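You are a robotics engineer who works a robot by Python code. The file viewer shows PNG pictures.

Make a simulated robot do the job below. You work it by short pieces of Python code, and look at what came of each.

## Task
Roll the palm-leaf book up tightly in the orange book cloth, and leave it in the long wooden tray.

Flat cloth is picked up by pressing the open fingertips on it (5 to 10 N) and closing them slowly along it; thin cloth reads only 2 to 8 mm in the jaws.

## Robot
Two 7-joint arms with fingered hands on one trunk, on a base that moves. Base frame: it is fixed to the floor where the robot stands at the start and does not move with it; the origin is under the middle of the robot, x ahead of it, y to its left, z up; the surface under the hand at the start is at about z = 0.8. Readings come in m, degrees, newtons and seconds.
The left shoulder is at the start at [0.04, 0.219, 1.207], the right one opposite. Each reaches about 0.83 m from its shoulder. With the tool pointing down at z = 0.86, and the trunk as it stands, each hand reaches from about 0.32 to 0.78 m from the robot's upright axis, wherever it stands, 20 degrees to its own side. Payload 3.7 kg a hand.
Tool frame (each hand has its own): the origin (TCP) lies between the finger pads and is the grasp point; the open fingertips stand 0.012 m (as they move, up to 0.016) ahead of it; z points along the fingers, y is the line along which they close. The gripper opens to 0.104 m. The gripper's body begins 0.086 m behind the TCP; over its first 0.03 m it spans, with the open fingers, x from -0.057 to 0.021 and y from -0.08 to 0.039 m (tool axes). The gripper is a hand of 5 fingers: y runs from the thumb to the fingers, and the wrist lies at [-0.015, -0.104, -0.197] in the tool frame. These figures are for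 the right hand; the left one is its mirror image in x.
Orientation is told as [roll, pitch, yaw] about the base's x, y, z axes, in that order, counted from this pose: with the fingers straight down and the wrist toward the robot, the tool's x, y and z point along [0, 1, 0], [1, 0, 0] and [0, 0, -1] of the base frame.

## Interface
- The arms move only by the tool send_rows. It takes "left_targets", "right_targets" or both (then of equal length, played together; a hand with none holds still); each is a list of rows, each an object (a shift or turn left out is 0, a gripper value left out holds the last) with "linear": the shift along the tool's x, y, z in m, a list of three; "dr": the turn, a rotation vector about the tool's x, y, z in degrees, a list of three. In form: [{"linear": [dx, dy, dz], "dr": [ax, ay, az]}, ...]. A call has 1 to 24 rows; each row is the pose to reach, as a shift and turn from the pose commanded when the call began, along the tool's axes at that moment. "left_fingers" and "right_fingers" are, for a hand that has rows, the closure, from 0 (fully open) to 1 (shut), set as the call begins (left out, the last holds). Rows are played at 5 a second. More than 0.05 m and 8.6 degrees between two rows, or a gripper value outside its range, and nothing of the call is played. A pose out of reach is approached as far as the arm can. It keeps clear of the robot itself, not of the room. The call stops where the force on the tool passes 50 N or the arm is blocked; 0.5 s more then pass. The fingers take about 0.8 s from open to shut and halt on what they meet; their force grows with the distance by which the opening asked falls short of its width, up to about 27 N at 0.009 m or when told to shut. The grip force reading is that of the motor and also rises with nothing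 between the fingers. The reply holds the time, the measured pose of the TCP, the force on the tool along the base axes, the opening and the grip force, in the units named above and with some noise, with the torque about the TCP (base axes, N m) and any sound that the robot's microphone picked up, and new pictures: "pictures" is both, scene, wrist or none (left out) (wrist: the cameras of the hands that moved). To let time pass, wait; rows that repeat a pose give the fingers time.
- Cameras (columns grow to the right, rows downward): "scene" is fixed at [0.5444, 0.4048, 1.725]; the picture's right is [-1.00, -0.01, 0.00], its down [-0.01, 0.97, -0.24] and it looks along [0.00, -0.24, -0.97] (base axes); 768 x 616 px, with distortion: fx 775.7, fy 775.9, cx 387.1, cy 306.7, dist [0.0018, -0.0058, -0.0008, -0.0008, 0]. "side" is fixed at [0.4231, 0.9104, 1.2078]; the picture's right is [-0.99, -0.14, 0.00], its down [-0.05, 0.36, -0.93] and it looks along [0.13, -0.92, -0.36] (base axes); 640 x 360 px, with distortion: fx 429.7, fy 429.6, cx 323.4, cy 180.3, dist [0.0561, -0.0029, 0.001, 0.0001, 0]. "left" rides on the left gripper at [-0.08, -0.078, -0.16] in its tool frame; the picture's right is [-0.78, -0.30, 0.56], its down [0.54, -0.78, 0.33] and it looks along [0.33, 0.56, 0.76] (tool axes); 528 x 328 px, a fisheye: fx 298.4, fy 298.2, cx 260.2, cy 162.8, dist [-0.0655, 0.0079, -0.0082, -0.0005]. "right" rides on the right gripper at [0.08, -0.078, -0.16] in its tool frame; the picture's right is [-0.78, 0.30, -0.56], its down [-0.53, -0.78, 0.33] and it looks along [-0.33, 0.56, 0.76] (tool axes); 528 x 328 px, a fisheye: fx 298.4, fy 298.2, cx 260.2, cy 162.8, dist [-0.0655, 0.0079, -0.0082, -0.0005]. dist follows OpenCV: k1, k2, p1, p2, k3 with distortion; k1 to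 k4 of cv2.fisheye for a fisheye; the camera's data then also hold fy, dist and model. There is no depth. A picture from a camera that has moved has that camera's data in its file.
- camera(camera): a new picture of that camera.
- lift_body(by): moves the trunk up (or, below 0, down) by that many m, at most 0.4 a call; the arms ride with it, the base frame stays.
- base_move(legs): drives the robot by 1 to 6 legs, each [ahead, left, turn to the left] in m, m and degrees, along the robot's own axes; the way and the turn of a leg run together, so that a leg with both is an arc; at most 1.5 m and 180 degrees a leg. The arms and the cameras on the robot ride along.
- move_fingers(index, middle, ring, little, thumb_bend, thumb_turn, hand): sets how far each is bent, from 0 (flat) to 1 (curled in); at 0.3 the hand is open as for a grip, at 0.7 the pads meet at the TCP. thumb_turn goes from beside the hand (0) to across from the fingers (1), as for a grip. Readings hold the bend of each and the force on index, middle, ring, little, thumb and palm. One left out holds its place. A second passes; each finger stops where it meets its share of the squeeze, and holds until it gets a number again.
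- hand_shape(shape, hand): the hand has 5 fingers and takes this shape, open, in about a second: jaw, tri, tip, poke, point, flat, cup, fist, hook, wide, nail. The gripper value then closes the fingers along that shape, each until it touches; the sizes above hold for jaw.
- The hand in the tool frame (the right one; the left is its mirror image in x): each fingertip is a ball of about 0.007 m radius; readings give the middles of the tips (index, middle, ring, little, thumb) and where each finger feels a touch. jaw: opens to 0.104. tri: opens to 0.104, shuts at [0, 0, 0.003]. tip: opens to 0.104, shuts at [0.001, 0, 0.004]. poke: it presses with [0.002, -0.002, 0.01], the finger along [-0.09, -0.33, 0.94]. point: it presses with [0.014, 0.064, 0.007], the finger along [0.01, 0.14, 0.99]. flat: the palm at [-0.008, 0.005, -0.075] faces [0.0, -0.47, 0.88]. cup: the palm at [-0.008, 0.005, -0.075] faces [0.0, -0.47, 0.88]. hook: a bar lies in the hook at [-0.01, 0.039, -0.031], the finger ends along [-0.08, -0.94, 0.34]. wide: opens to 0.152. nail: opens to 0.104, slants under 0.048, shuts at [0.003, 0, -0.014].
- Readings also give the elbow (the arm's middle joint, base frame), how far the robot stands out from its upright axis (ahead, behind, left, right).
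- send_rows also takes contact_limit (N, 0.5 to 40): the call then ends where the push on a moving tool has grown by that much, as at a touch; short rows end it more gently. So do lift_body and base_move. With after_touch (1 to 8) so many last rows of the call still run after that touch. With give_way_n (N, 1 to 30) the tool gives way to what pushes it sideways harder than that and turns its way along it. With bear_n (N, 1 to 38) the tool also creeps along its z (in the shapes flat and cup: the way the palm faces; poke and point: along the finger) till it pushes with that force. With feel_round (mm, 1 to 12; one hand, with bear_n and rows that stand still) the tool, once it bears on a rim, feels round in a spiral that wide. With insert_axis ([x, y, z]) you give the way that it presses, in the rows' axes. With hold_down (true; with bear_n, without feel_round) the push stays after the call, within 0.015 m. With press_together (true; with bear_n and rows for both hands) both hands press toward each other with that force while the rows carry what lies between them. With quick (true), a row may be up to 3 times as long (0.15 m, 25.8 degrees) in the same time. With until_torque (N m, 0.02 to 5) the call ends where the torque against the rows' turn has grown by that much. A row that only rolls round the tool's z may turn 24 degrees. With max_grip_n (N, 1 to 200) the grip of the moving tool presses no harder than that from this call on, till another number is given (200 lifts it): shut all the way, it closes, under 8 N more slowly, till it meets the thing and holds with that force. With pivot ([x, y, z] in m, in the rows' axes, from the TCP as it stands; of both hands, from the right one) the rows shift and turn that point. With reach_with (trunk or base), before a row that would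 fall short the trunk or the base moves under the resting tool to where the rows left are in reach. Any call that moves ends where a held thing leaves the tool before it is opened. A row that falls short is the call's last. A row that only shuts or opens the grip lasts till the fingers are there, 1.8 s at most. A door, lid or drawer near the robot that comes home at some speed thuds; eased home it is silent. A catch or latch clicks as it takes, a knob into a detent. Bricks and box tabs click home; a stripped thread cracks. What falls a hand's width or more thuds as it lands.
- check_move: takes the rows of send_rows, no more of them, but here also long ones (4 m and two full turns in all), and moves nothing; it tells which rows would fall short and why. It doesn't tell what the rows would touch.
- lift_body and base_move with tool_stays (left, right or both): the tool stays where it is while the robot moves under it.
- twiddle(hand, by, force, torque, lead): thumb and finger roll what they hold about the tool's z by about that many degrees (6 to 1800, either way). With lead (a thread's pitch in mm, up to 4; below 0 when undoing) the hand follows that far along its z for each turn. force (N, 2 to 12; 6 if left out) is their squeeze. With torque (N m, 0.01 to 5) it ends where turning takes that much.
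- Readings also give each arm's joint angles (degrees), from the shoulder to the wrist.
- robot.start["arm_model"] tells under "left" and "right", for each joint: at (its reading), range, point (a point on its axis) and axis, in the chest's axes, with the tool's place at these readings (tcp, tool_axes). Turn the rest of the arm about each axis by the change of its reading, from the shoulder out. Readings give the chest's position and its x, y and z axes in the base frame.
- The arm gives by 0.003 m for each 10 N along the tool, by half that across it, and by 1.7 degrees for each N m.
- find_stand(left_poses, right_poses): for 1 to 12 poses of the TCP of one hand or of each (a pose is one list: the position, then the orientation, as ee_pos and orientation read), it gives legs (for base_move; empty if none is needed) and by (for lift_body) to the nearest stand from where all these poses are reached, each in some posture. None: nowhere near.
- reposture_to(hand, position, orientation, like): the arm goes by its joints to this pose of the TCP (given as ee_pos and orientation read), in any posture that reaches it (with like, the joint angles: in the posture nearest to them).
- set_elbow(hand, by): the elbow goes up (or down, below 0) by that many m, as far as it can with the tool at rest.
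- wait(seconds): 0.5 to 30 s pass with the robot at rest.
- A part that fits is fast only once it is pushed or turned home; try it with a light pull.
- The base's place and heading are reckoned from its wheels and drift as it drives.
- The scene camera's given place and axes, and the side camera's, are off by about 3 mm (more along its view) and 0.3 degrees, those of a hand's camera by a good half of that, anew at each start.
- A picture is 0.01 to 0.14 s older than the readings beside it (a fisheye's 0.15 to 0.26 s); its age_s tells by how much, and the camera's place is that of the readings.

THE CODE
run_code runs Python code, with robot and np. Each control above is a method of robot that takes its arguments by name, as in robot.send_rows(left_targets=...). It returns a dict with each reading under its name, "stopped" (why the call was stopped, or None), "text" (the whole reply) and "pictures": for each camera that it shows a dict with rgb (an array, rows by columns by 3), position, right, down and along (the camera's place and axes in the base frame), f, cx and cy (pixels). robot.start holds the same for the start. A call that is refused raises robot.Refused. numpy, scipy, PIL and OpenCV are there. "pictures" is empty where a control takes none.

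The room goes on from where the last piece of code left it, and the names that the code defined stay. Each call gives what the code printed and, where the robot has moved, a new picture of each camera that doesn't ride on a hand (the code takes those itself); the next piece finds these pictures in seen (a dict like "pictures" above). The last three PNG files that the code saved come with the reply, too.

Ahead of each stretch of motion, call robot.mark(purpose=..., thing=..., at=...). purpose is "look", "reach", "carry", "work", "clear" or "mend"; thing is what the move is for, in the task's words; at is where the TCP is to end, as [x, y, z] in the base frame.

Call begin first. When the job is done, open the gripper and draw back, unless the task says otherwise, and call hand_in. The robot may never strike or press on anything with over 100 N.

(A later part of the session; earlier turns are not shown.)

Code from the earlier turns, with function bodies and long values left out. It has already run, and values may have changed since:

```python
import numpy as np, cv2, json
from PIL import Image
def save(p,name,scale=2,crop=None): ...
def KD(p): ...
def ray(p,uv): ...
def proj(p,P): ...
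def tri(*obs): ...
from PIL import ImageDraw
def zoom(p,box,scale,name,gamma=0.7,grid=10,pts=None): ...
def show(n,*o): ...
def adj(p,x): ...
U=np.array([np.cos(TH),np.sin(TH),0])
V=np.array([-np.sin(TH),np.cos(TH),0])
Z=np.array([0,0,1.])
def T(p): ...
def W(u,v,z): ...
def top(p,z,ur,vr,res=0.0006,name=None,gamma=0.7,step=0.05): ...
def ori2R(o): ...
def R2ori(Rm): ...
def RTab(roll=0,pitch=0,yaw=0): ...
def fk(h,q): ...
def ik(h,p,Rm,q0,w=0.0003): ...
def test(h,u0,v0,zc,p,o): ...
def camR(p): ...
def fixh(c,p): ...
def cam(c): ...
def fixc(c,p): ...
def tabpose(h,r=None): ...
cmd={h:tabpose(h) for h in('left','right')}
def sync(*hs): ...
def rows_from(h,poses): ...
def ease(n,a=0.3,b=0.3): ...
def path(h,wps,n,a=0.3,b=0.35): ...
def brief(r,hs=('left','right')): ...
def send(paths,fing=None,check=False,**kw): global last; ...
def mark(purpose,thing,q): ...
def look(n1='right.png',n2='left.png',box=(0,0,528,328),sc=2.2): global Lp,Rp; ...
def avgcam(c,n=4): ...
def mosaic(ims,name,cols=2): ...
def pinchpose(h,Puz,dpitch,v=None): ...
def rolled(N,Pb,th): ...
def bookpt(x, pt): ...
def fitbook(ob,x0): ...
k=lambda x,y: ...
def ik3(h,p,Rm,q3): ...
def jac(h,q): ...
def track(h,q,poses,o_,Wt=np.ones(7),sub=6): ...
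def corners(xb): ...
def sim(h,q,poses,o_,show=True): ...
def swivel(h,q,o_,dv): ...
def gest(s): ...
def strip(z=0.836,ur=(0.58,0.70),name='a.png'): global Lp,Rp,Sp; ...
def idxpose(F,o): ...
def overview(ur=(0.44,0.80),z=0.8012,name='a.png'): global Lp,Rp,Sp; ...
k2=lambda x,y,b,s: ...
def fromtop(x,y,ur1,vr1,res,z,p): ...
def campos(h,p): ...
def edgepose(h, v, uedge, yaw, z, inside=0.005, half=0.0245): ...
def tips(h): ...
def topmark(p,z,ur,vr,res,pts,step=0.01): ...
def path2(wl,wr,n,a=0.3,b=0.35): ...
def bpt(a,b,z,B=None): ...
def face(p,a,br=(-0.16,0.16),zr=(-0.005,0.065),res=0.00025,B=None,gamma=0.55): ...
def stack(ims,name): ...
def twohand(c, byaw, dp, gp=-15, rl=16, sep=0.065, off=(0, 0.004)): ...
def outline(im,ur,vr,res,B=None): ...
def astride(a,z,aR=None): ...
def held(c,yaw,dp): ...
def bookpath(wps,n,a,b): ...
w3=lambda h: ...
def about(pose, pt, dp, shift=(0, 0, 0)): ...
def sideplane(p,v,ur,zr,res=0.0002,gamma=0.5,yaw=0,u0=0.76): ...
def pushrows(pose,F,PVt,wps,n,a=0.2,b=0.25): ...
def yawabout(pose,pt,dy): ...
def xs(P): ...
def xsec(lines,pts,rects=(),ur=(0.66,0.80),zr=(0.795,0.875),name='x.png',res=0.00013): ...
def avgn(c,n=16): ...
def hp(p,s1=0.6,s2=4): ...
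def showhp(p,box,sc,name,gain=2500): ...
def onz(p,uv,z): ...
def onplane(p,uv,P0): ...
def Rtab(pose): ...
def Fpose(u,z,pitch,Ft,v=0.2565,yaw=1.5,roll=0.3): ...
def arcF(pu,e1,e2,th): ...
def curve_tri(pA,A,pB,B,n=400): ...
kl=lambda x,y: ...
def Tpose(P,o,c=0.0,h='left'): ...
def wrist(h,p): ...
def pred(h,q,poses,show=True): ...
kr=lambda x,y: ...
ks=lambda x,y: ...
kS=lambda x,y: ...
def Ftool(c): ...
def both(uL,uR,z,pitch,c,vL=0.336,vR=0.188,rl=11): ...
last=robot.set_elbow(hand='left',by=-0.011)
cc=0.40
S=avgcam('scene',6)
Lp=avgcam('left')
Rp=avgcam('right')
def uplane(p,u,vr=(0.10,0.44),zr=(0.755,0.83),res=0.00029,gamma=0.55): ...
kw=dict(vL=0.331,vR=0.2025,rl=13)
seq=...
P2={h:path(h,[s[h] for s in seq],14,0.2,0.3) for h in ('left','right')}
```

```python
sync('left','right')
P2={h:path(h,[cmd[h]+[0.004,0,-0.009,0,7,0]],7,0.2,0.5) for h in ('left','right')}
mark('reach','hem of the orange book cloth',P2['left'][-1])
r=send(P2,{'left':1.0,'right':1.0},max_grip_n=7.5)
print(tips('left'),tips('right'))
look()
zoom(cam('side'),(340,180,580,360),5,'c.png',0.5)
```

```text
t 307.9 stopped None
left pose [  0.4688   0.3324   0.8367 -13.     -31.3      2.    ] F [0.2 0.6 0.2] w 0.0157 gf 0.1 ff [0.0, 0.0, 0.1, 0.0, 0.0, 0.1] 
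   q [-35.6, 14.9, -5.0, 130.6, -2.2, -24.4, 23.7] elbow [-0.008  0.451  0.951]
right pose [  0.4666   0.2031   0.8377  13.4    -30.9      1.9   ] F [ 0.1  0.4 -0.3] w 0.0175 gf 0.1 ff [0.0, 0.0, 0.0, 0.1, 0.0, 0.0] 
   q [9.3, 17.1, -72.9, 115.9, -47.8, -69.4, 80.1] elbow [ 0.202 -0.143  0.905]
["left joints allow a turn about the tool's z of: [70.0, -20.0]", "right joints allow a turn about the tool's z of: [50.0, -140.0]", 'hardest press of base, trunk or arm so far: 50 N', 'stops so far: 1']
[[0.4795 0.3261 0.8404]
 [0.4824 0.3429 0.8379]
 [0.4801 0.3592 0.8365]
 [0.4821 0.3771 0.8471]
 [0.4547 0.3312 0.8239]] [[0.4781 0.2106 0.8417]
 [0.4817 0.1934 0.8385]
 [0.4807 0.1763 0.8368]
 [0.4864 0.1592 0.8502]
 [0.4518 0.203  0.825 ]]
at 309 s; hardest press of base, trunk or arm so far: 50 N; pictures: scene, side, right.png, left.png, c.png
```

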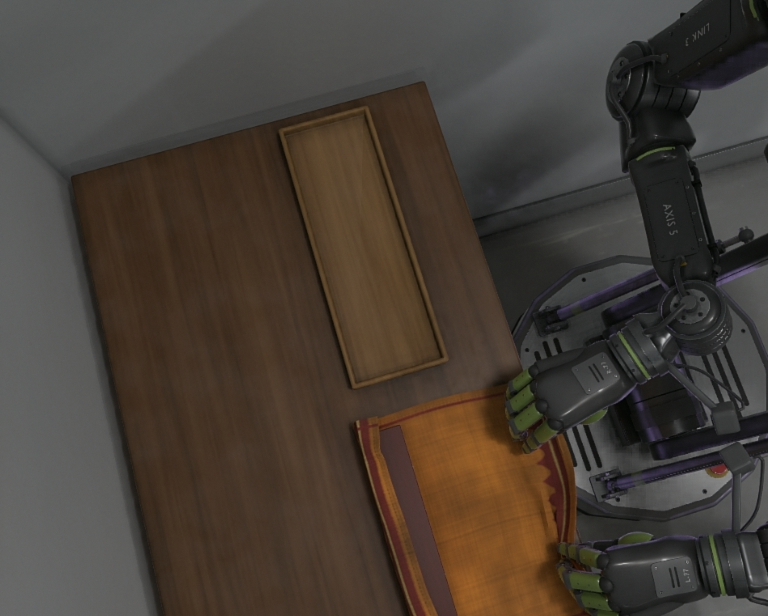

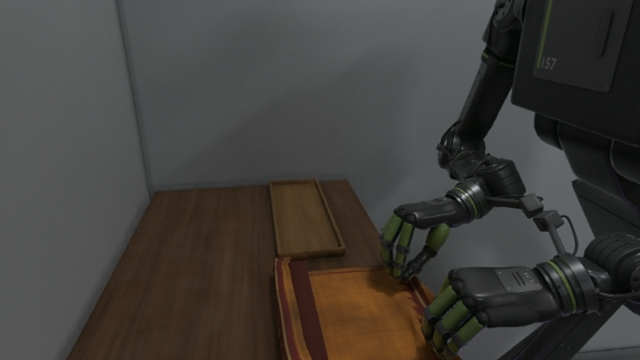

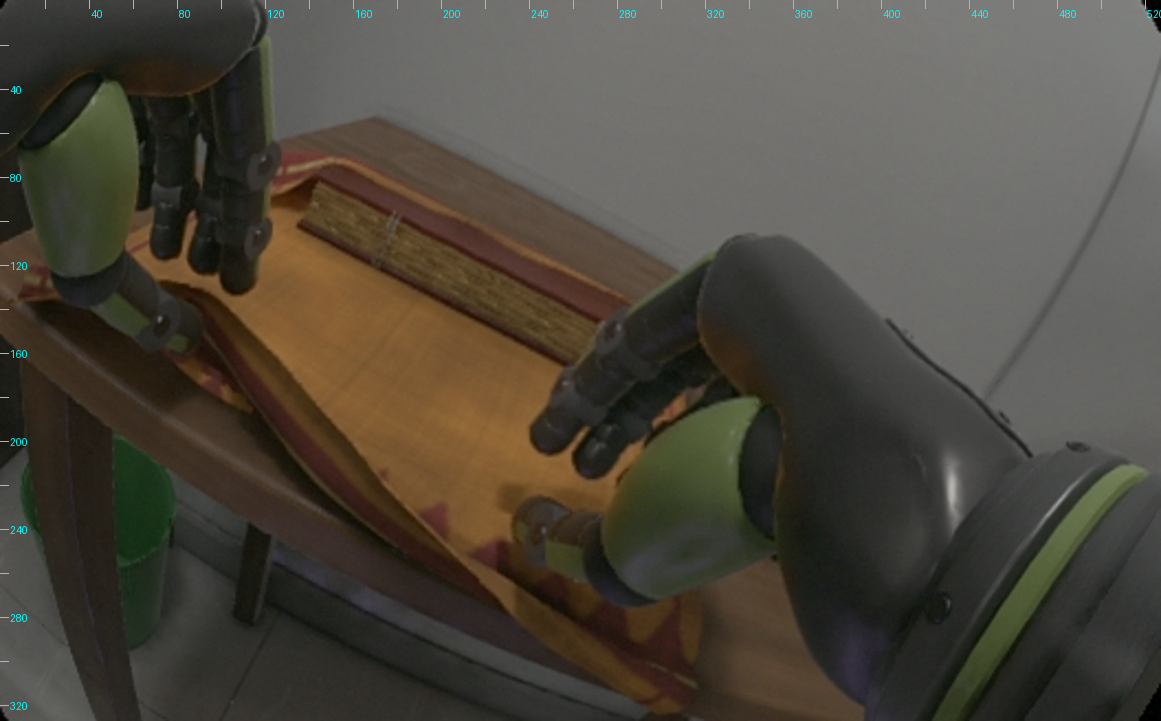

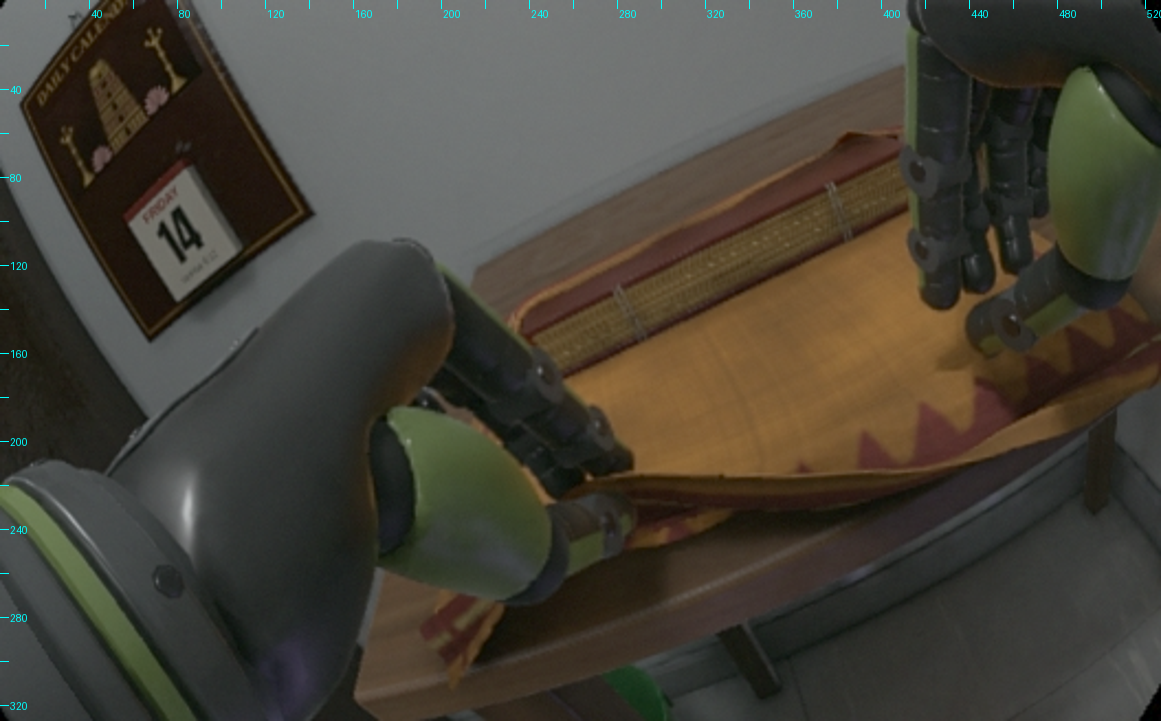

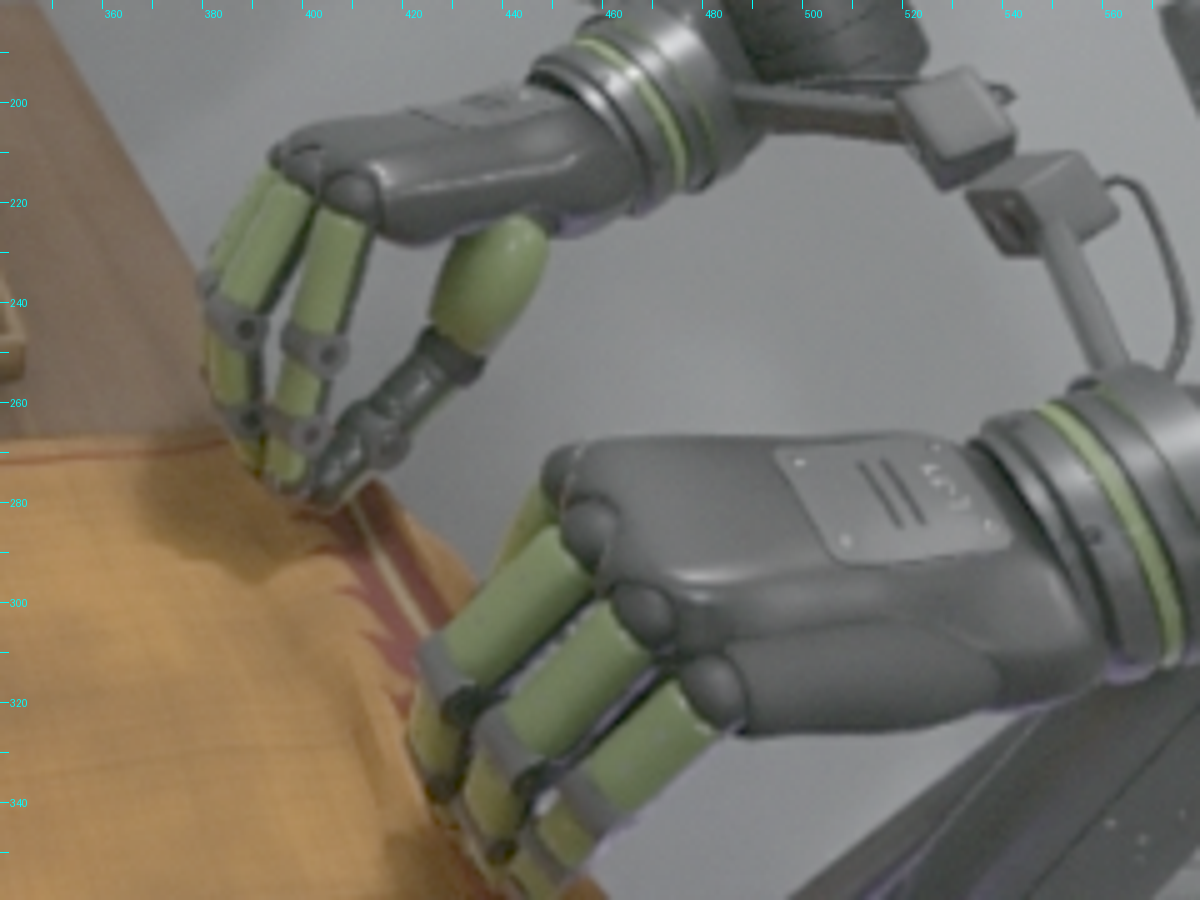

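```python
S=avgcam('scene',6);Lp=avgcam('left');Rp=avgcam('right');Sd=avgcam('side')
stack([uplane(Lp,0.44,zr=(0.77,0.85)),uplane(Rp,0.44,zr=(0.77,0.85)),top(S,0.81,(0.40,0.50),(0.10,0.44),0.00029,None,step=0.01,gamma=0.6)],'a.png')
zoom(Lp,(170,150,528,328),3.3,'left.png',0.55);zoom(Rp,(0,100,340,328),3.3,'right.png',0.55)
```

```text
at 309 s; hardest press of base, trunk or arm so far: 50 N; pictures: a.png, left.png, right.png
```

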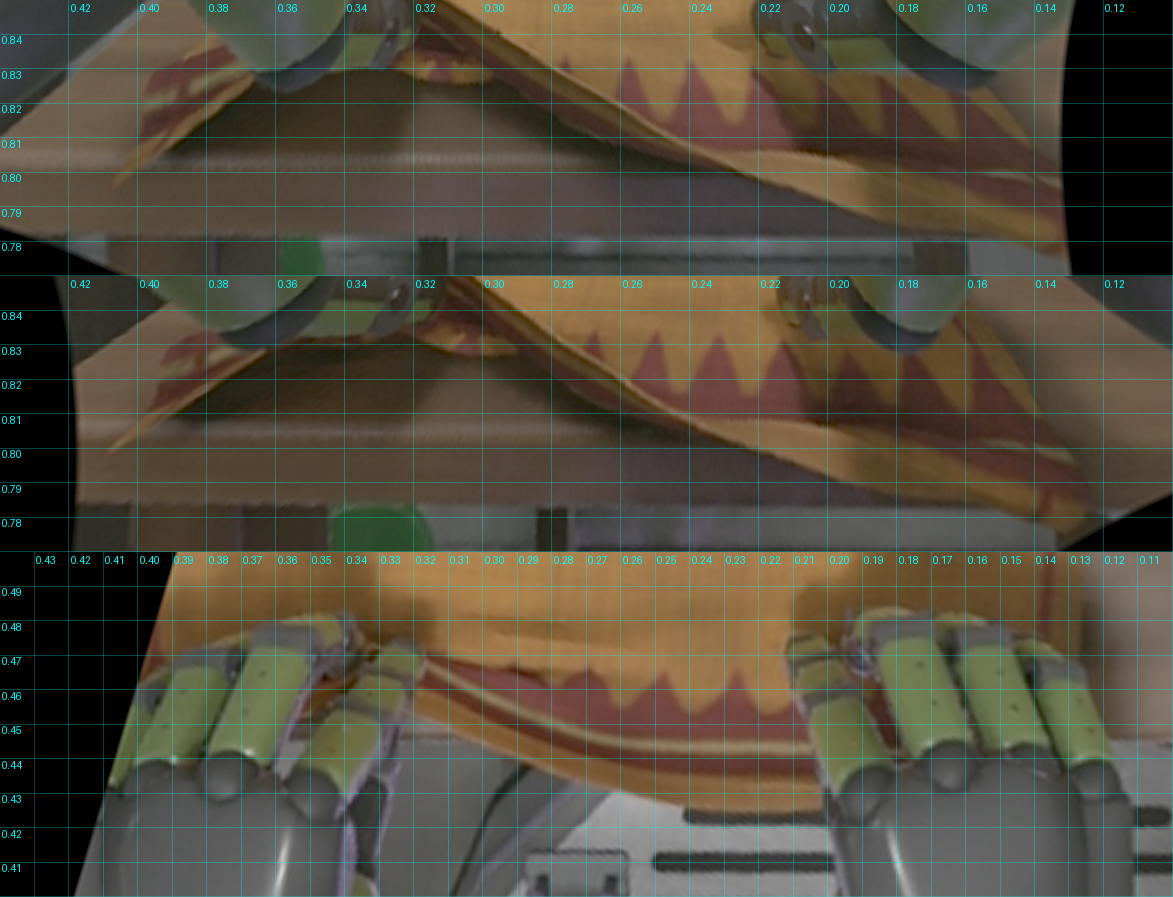

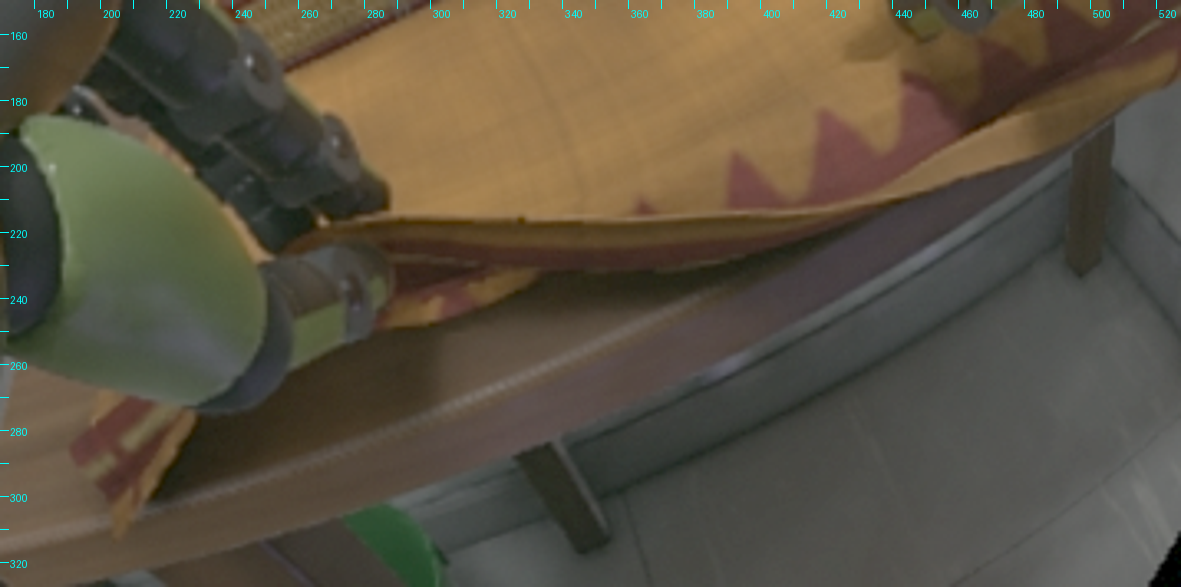

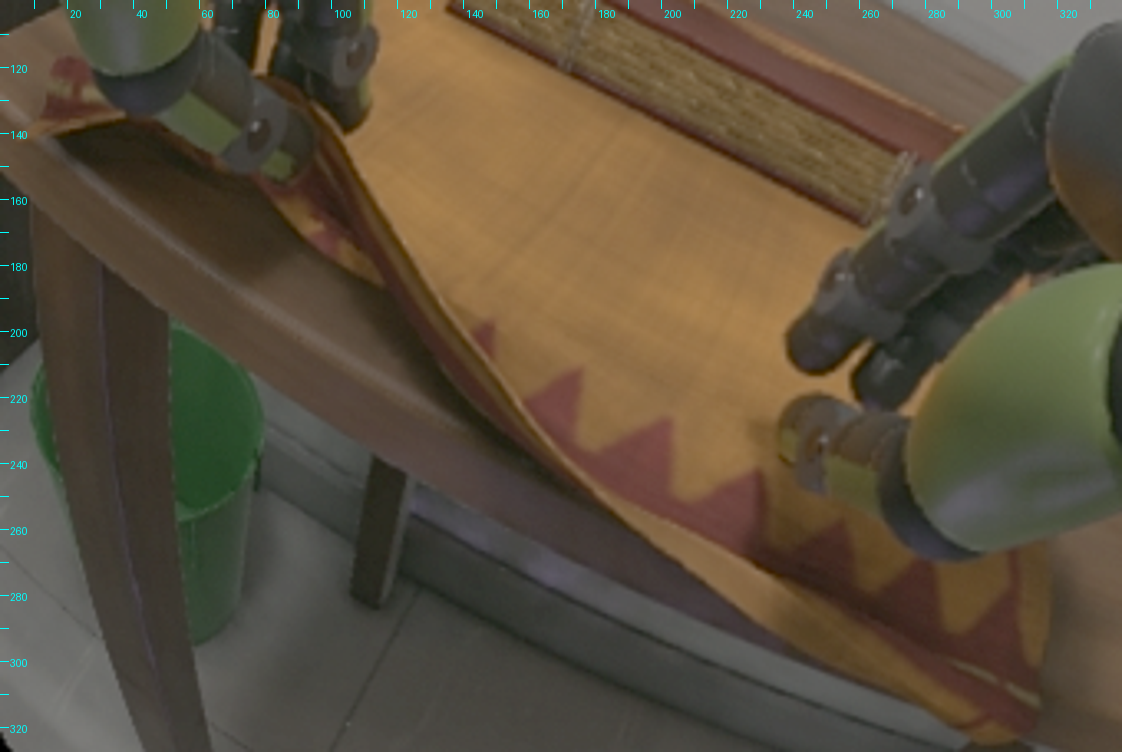

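```python
rr=robot.camera(camera='left');print({k_:rr[k_] for k_ in rr if 'grip' in k_ or k_=='clock'})
kr=lambda x,y:k2(x,y,(0,100),3.3)
Redge=[kr(*a_) for a_ in [(400,235),(470,345),(540,432),(620,515),(700,583),(780,647),(860,692),(950,735)]]
Spts=[proj(S,W(0.50-y*0.00029,0.44-x*0.00029,0.81)[None])[0] for x,y in [(500,195),(560,224),(620,246),(700,258),(760,259),(815,257)]]
print(curve_tri(S,Spts,Rp,Redge))
```

```text
{}
[[  0.4486   0.2928   0.8338   0.0004   0.    ]
 [  0.4397   0.2762   0.8307   0.0002  24.    ]
 [  0.4326   0.2595   0.8271   0.0002  50.    ]
 [  0.4275   0.2368   0.8198   0.      87.    ]
 [  0.4259   0.2197   0.814    0.0002 113.    ]
 [  0.425    0.2037   0.808    0.     136.    ]]
at 309 s; hardest press of base, trunk or arm so far: 50 N; pictures: none, as the robot has not moved
```

```python
look()
S=cam('scene');D=cam('side')
a=top(S,0.81,(0.36,0.80),(0.05,0.47),res=0.0005)
b=zoom(D,(120,60,560,340),2.0,None,grid=20)
stack([a,b],'sd.png')
brief(last)
print(tips('left'));print(tips('right'))
print(cmd)
```

```text
t 307.9 stopped None
left pose [  0.4688   0.3324   0.8367 -13.     -31.3      2.    ] F [0.2 0.6 0.2] w 0.0157 gf 0.1 ff [0.0, 0.0, 0.1, 0.0, 0.0, 0.1] 
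   q [-35.6, 14.9, -5.0, 130.6, -2.2, -24.4, 23.7] elbow [-0.008  0.451  0.951]
right pose [  0.4666   0.2031   0.8377  13.4    -30.9      1.9   ] F [ 0.1  0.4 -0.3] w 0.0175 gf 0.1 ff [0.0, 0.0, 0.0, 0.1, 0.0, 0.0] 
   q [9.3, 17.1, -72.9, 115.9, -47.8, -69.4, 80.1] elbow [ 0.202 -0.143  0.905]
["left joints allow a turn about the tool's z of: [70.0, -20.0]", "right joints allow a turn about the tool's z of: [50.0, -140.0]", 'hardest press of base, trunk or arm so far: 50 N', 'stops so far: 1']
[[0.4795 0.3261 0.8404]
 [0.4824 0.3429 0.8379]
 [0.4801 0.3592 0.8365]
 [0.4821 0.3771 0.8471]
 [0.4547 0.3312 0.8239]]
[[0.4781 0.2106 0.8417]
 [0.4817 0.1934 0.8385]
 [0.4807 0.1763 0.8368]
 [0.4864 0.1592 0.8502]
 [0.4518 0.203  0.825 ]]
{'left': array([  0.467 ,   0.332 ,   0.8367, -13.1   , -31.3   ,   2.    ]), 'right': array([  0.4657,   0.2027,   0.8363,  13.5   , -31.    ,   1.6   ])}
at 309 s; hardest press of base, trunk or arm so far: 50 N; pictures: right.png, left.png, sd.png
```

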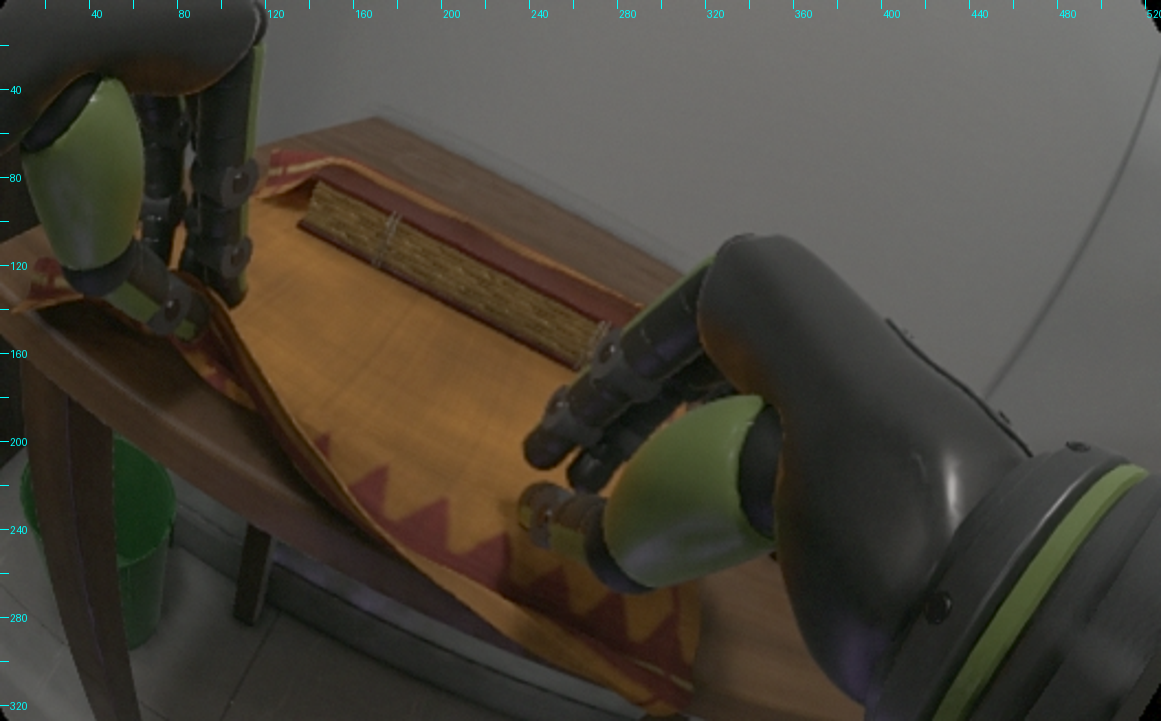

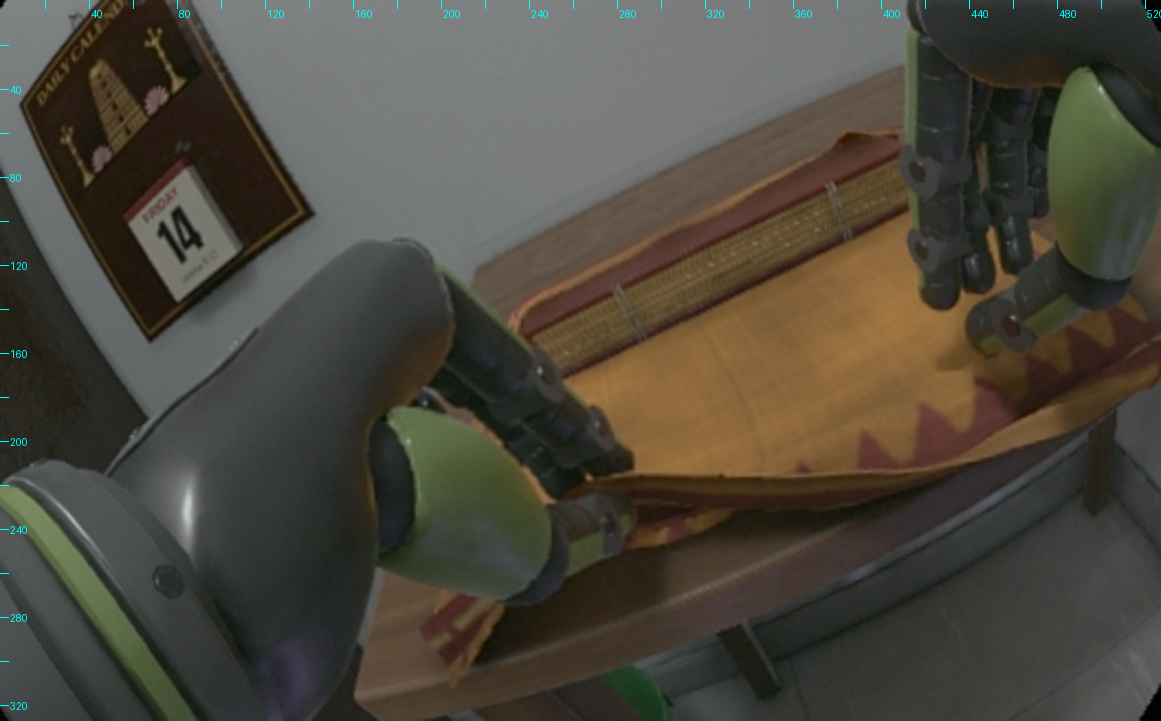

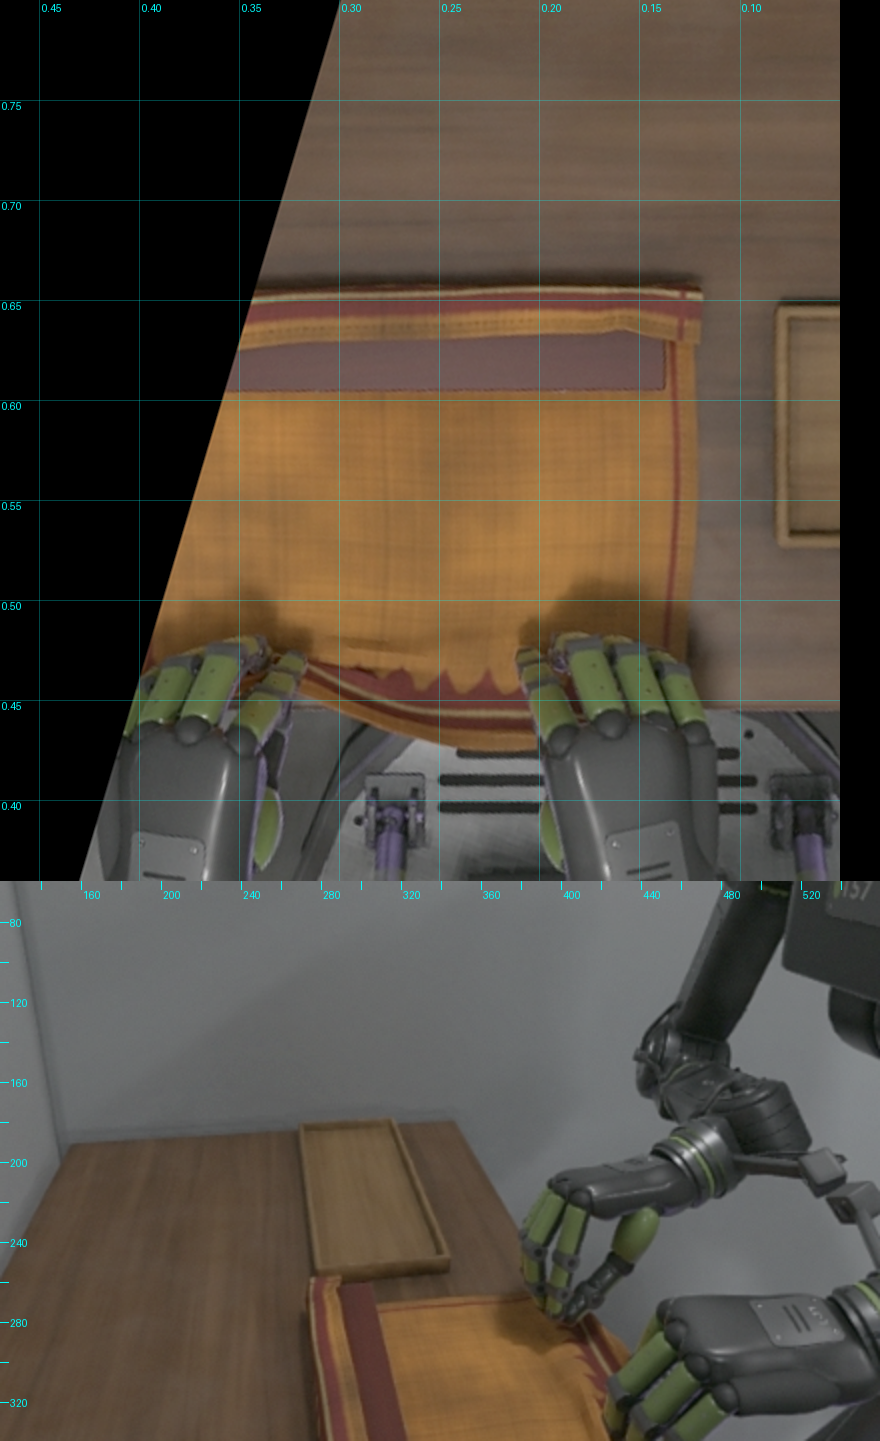

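```python
r=robot.camera(camera='scene')
print(r.keys()); print(r['text'][:3000])
zoom(Rp,(0,70,200,230),5,'a.png',gamma=0.55)
zoom(Lp,(180,150,400,320),4.5,'b.png',gamma=0.55)
```

```text
dict_keys(['stopped', 'text', 'taken', 'pictures'])
taken
at 309 s; hardest press of base, trunk or arm so far: 50 N; pictures: a.png, b.png
```

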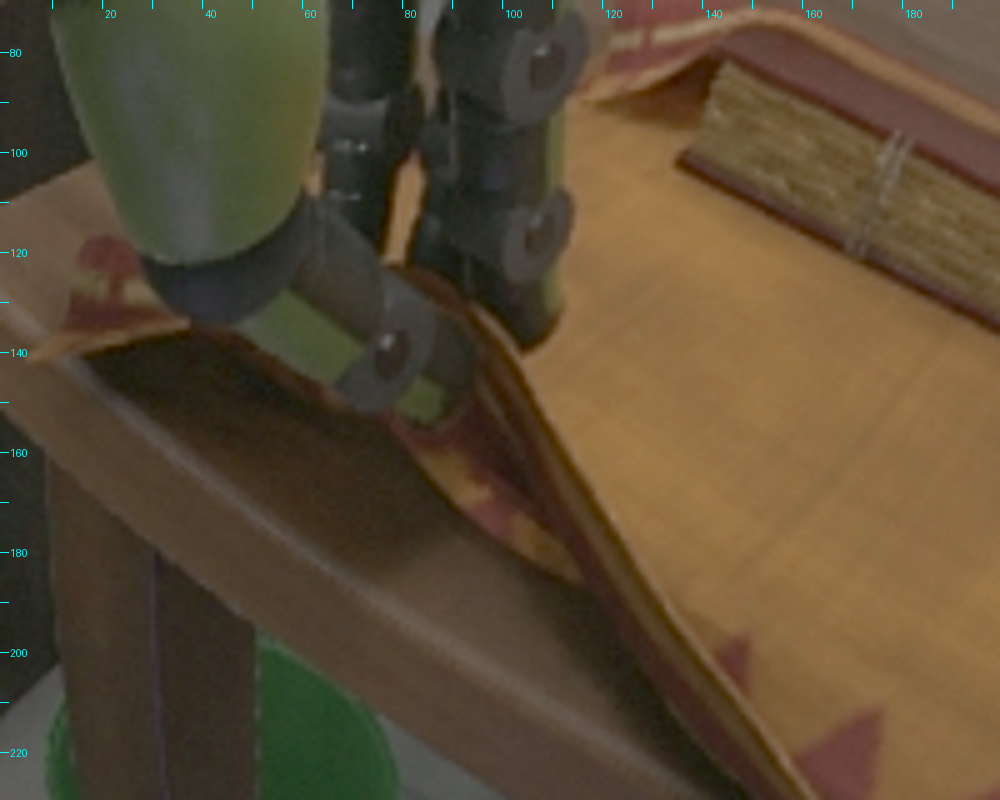

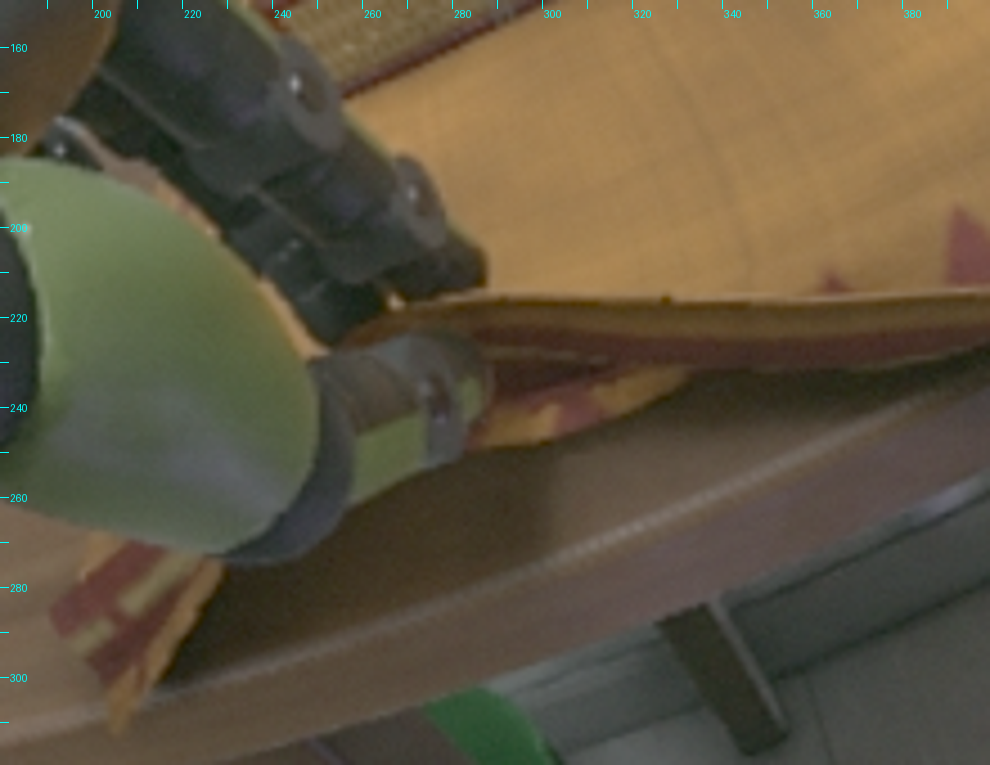

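```python
o_=T(last['chest position'])
c=0.78
def RP(u,z,pitch=-42,v=0.208,c=c): return Tpose((u,v,z),(13.5,pitch,1.6),c)
wR=[RP(0.425,0.829,-37),RP(0.408,0.815,-41),RP(0.409,0.797),RP(0.422,0.7945),RP(0.433,0.797),RP(0.4335,0.804)]
pr=path('right',wR,14)
pl=np.array([cmd['left']]*14)
q=pred('right',np.array(last['right_joint angles']),wR)
print([round(float(np.linalg.norm(campos('right',p)-campos('left',cmd['left']))),3) for p in pr])
for p in wR:
    Rm=ori2R(p[3:]);y=0.007+0.052*(1-c)
    print(np.round([p[:3]+Rm@np.array(t) for t in ([0.006,y,0.004],[-0.011,y,0.004],[-0.027,y,0],[0,-y-0.001,0.003])],3).tolist())
send({'left':pl,'right':pr},check=True)
```

```text
r [  0.439   0.208   0.843  13.5   -37.      1.6  ] q [  6.  17. -77. 115. -61. -70.  85.] el [ 0.185 -0.144  0.902] wr [0.245 0.142 0.93 ] cam [0.271 0.244 0.935]
r [  0.421   0.208   0.83   13.5   -41.      1.6  ] q [  4.  18. -80. 111. -70. -70.  92.] el [ 0.172 -0.148  0.902] wr [0.221 0.142 0.903] cam [0.247 0.243 0.91 ]
r [  0.422   0.208   0.812  13.5   -42.      1.6  ] q [  4.  18. -81. 107. -73. -69.  96.] el [ 0.172 -0.147  0.902] wr [0.22  0.142 0.882] cam [0.246 0.243 0.889]
r [  0.435   0.208   0.809  13.5   -42.      1.6  ] q [  5.  18. -80. 106. -71. -68.  97.] el [ 0.18  -0.146  0.902] wr [0.233 0.142 0.879] cam [0.259 0.243 0.887]
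r [  0.446   0.208   0.812  13.5   -42.      1.6  ] q [  6.  18. -79. 106. -70. -67.  96.] el [ 0.186 -0.145  0.903] wr [0.244 0.142 0.882] cam [0.27  0.243 0.889]
r [  0.446   0.208   0.819  13.5   -42.      1.6  ] q [  6.  18. -79. 107. -69. -67.  95.] el [ 0.186 -0.146  0.903] wr [0.245 0.142 0.889] cam [0.271 0.243 0.896]
[0.046, 0.046, 0.047, 0.052, 0.061, 0.072, 0.083, 0.09, 0.095, 0.089, 0.084, 0.079, 0.076, 0.076]
[[0.455, 0.215, 0.852], [0.458, 0.199, 0.849], [0.458, 0.182, 0.849], [0.425, 0.208, 0.829]]
[[0.436, 0.215, 0.84], [0.44, 0.199, 0.837], [0.44, 0.182, 0.837], [0.408, 0.208, 0.815]]
[[0.437, 0.215, 0.822], [0.44, 0.199, 0.819], [0.44, 0.182, 0.819], [0.409, 0.208, 0.797]]
[[0.45, 0.215, 0.82], [0.453, 0.199, 0.817], [0.453, 0.182, 0.817], [0.422, 0.208, 0.794]]
[[0.461, 0.215, 0.822], [0.464, 0.199, 0.819], [0.464, 0.182, 0.819], [0.433, 0.208, 0.797]]
[[0.462, 0.215, 0.829], [0.465, 0.199, 0.826], [0.465, 0.182, 0.826], [0.434, 0.208, 0.804]]
left max step 0.0 0.0
right max step 0.010462407897982395 2.1411465450238225
every row is in reach
left fingertips at the last pose, as now bent (base frame): [[0.35, 0.451, 0.835], [0.347, 0.468, 0.833], [0.339, 0.484, 0.832], [0.334, 0.5, 0.841], [0.338, 0.455, 0.827]]
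right fingertips at the last pose, as now bent (base frame): [[0.366, 0.341, 0.82], [0.373, 0.326, 0.817], [0.379, 0.309, 0.817], [0.384, 0.292, 0.827], [0.358, 0.332, 0.811]]
at 309 s; hardest press of base, trunk or arm so far: 50 N; pictures: scene, side
```

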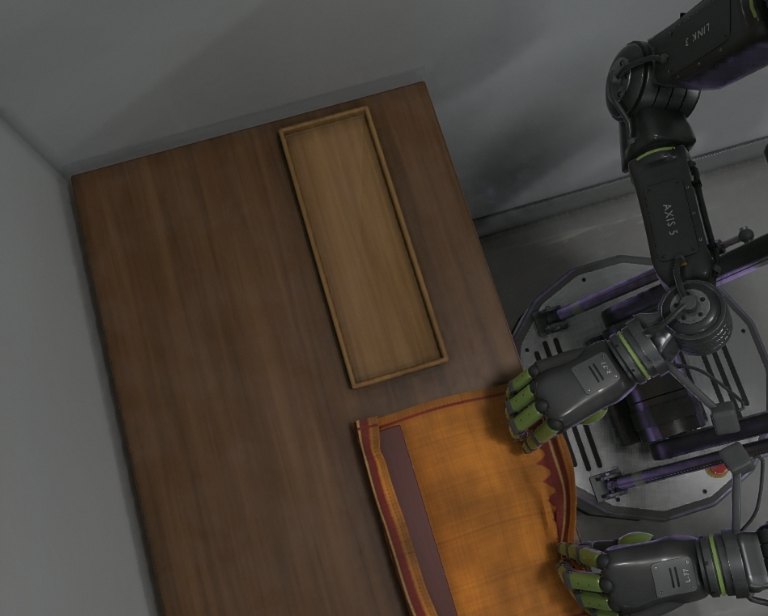

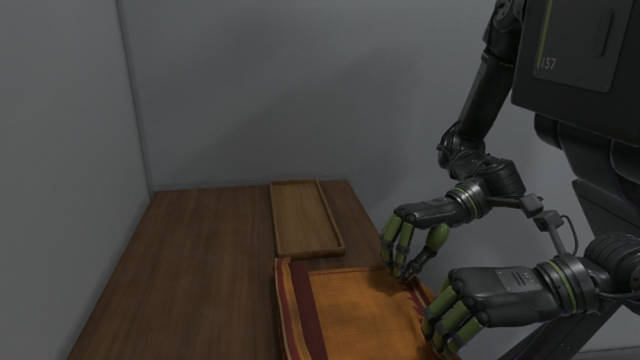

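```python
def RP(u,z,pitch=-42,v=0.210,c=0.78,yaw=5): return Tpose((u,v,z),(13.5,pitch,yaw),c)
wR=[RP(0.425,0.829,-37,0.206,yaw=3),RP(0.408,0.815,-41),RP(0.409,0.797),RP(0.422,0.7945),RP(0.4325,0.797),RP(0.4335,0.805)]
pr=path('right',wR,14)
pl=np.array([cmd['left']]*14)
mark('mend','orange book cloth',wR[-1])
send({'left':pl,'right':pr},{'left':1.0,'right':0.78},max_grip_n=10)
print(tips('left'));print(tips('right'))
look()
```

```text
t 311.8 stopped None
left pose [  0.4683   0.3325   0.8366 -13.     -31.3      2.    ] F [-0.8 -0.8  0.2] w 0.0 gf 10.4 ff [0.1, 0.0, 0.1, 0.0, 0.0, 0.0] 
   q [-35.7, 14.9, -5.0, 130.7, -2.2, -24.5, 23.7] elbow [-0.007  0.451  0.946]
right pose [  0.4464   0.2107   0.8215  13.3    -41.9      5.4   ] F [-1.3  0.7 -1. ] w 0.0229 gf 0.1 ff [0.0, 0.0, 0.0, 0.1, 1.0, 0.0] 
   q [7.5, 19.6, -79.5, 109.0, -67.4, -63.9, 93.9] elbow [ 0.193 -0.157  0.906]
["left joints allow a turn about the tool's z of: [70.0, -20.0]", "right joints allow a turn about the tool's z of: [70.0, -160.0]", 'hardest press of base, trunk or arm so far: 50 N', 'stops so far: 1']
[[0.4699 0.3242 0.8358]
 [0.4712 0.3422 0.8309]
 [0.4698 0.3603 0.83  ]
 [0.4672 0.3776 0.84  ]
 [0.4618 0.3311 0.8287]]
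[[0.4617 0.2197 0.8325]
 [0.4652 0.2022 0.8293]
 [0.4671 0.1852 0.8294]
 [0.4649 0.1678 0.8377]
 [0.4327 0.2101 0.8055]]
at 312 s; hardest press of base, trunk or arm so far: 50 N; pictures: scene, side, right.png, left.png
```

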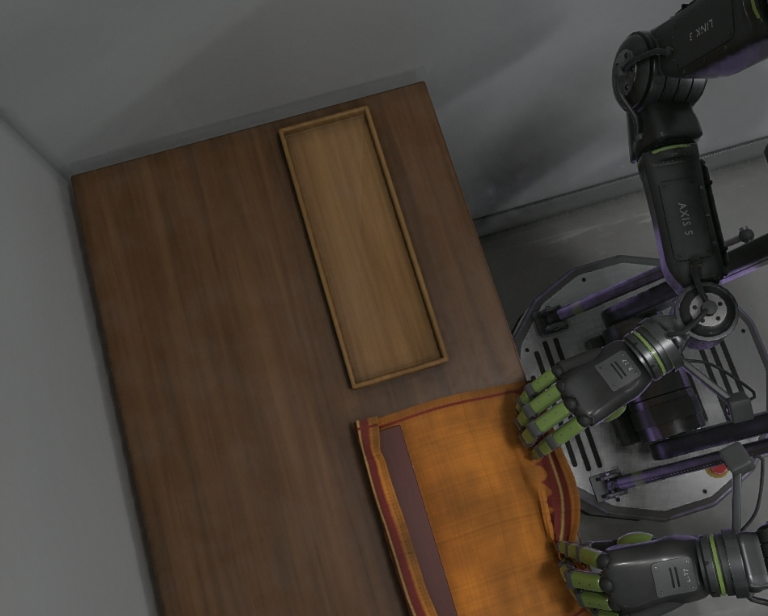

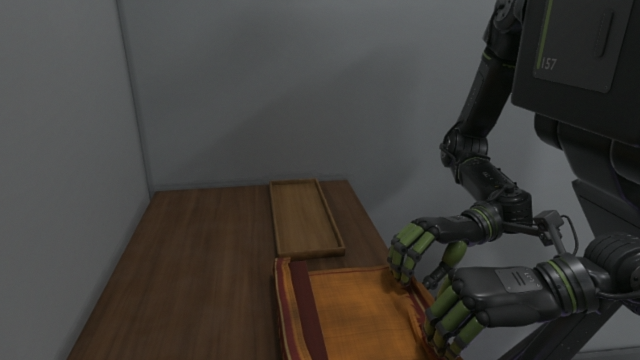

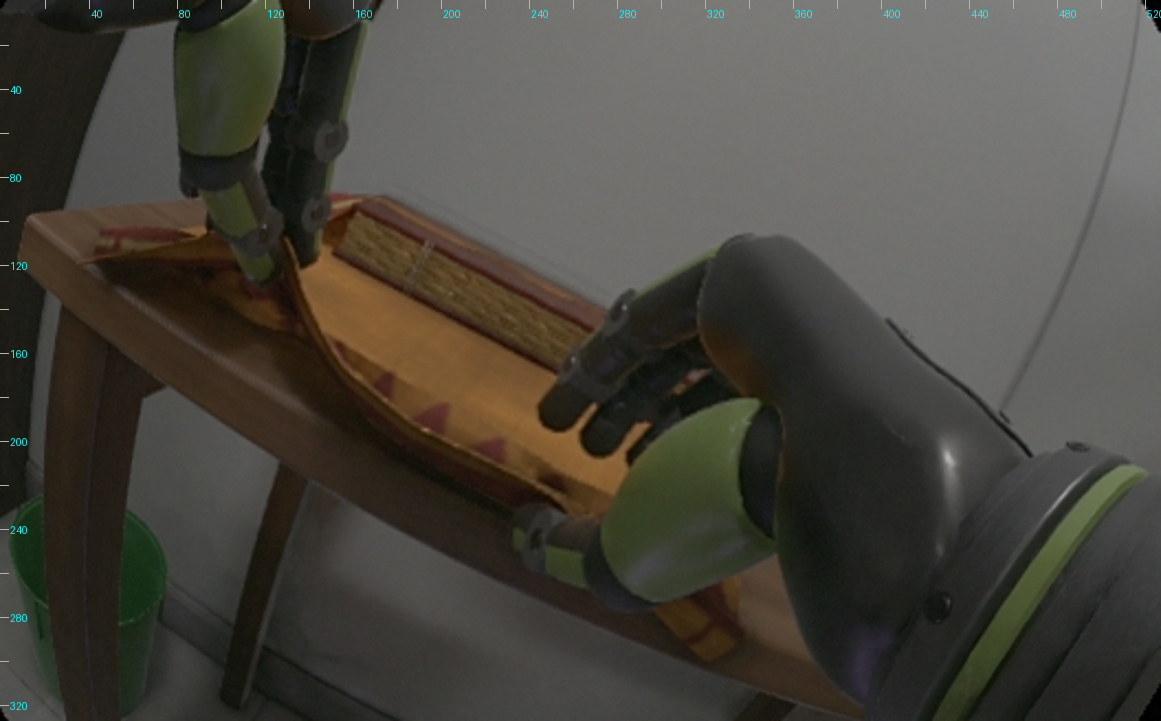

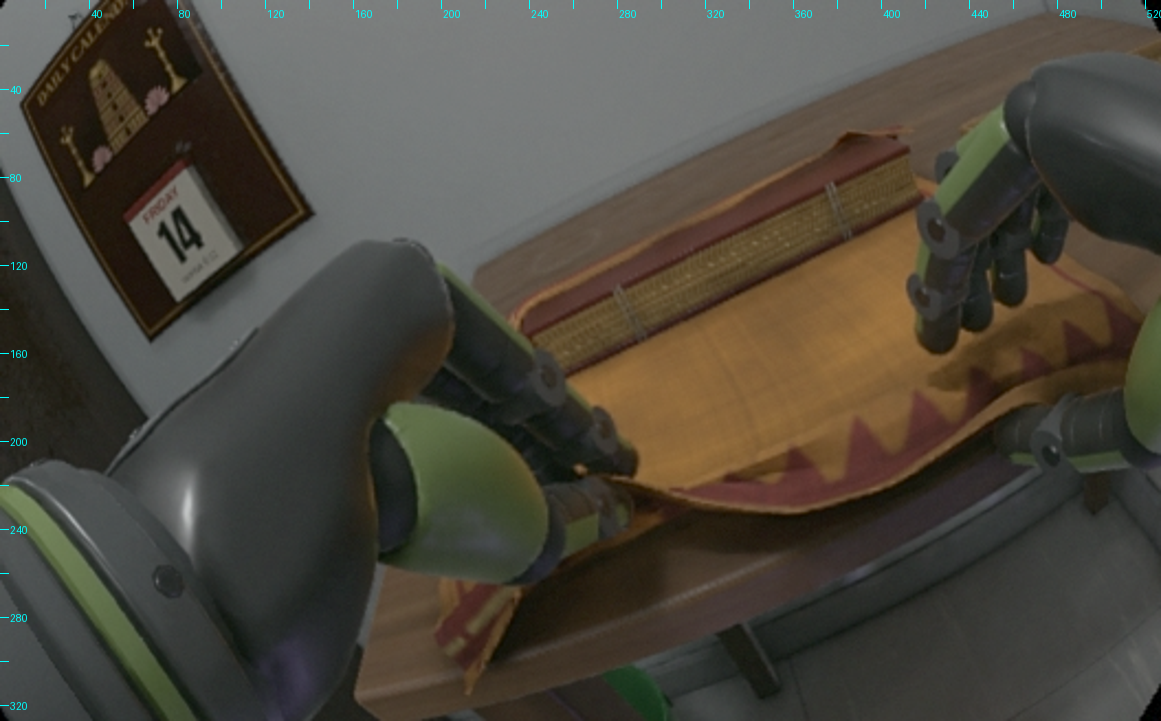

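```python
Rp=avgcam('right');Lp=avgcam('left')
zoom(Rp,(70,70,190,170),9,'a.png',gamma=0.5)
zoom(Lp,(220,180,340,270),9,'b.png',gamma=0.5)
zoom(Lp,(400,120,528,230),8,'c.png',gamma=0.5)
print(last['text'])
```

```text
clock: 311.8
left_ee_pos: [0.3467, 0.4579, 0.8366]
left_orientation: [-13.0, -31.3, 19.5]
left_contact_force: [-0.5, -1.0, 0.2]
left_torque: [0.0, 0.0, 0.02]
left_grip_width: 0.0
left_grip_force: 10.4
left_shape: jaw
left_bend: [0.7, 0.71, 0.72, 0.72, 0.7, 1.0]
left_finger forces: [0.1, 0.0, 0.1, 0.0, 0.0, 0.0]
left_fingertips: [[-0.0078, 0.0007, 0.0032], [0.0109, -0.0002, 0.0042], [0.0286, -0.0014, 0.0005], [0.0434, 0.0021, -0.0128], [-0.0003, -0.0098, 0.0035]]
left_joint angles: [-35.7, 14.9, -5.0, 130.7, -2.2, -24.5, 23.7]
left_elbow: [-0.1426, 0.428, 0.946]
right_ee_pos: [0.3624, 0.3352, 0.8215]
right_orientation: [13.3, -41.9, 22.9]
right_contact_force: [-1.5, 0.3, -1.0]
right_torque: [0.02, 0.06, 0.01]
right_grip_width: 0.0229
right_grip_force: 0.1
right_shape: jaw
right_bend: [0.61, 0.61, 0.62, 0.61, 0.61, 1.0]
right_finger forces: [0.0, 0.0, 0.0, 0.1, 1.0, 0.0]
right_fingertips: [[0.0067, 0.0193, 0.0042], [-0.0114, 0.0185, 0.0036], [-0.028, 0.0188, -0.0002], [-0.0427, 0.0215, -0.0127], [0.0, -0.0209, 0.0028]]
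right_touch: [-, -, -, -, [-0.0055, -0.0215, 0.0112]]
right_joint angles: [7.5, 19.6, -79.5, 109.0, -67.4, -63.9, 93.9]
right_elbow: [0.2316, -0.0917, 0.906]
left joints allow a turn about the tool's z of: [70.0, -20.0]
right joints allow a turn about the tool's z of: [70.0, -160.0]
trunk travel left (down, up): [-0.446, 0.026]
robot x, y, heading: [0.0635, 0.1842, 16.9]
stands out: [0.376, 0.312, 0.359, 0.367]
chest position: [0.0597, 0.1789, 1.2084]
chest axes: [[0.9568, 0.2907, 0.0006], [-0.2907, 0.9568, -0.0006], [-0.0007, 0.0004, 1.0]]
hardest press of base, trunk or arm so far: 50 N
stops so far: 1
at 312 s; hardest press of base, trunk or arm so far: 50 N; pictures: a.png, b.png, c.png
```

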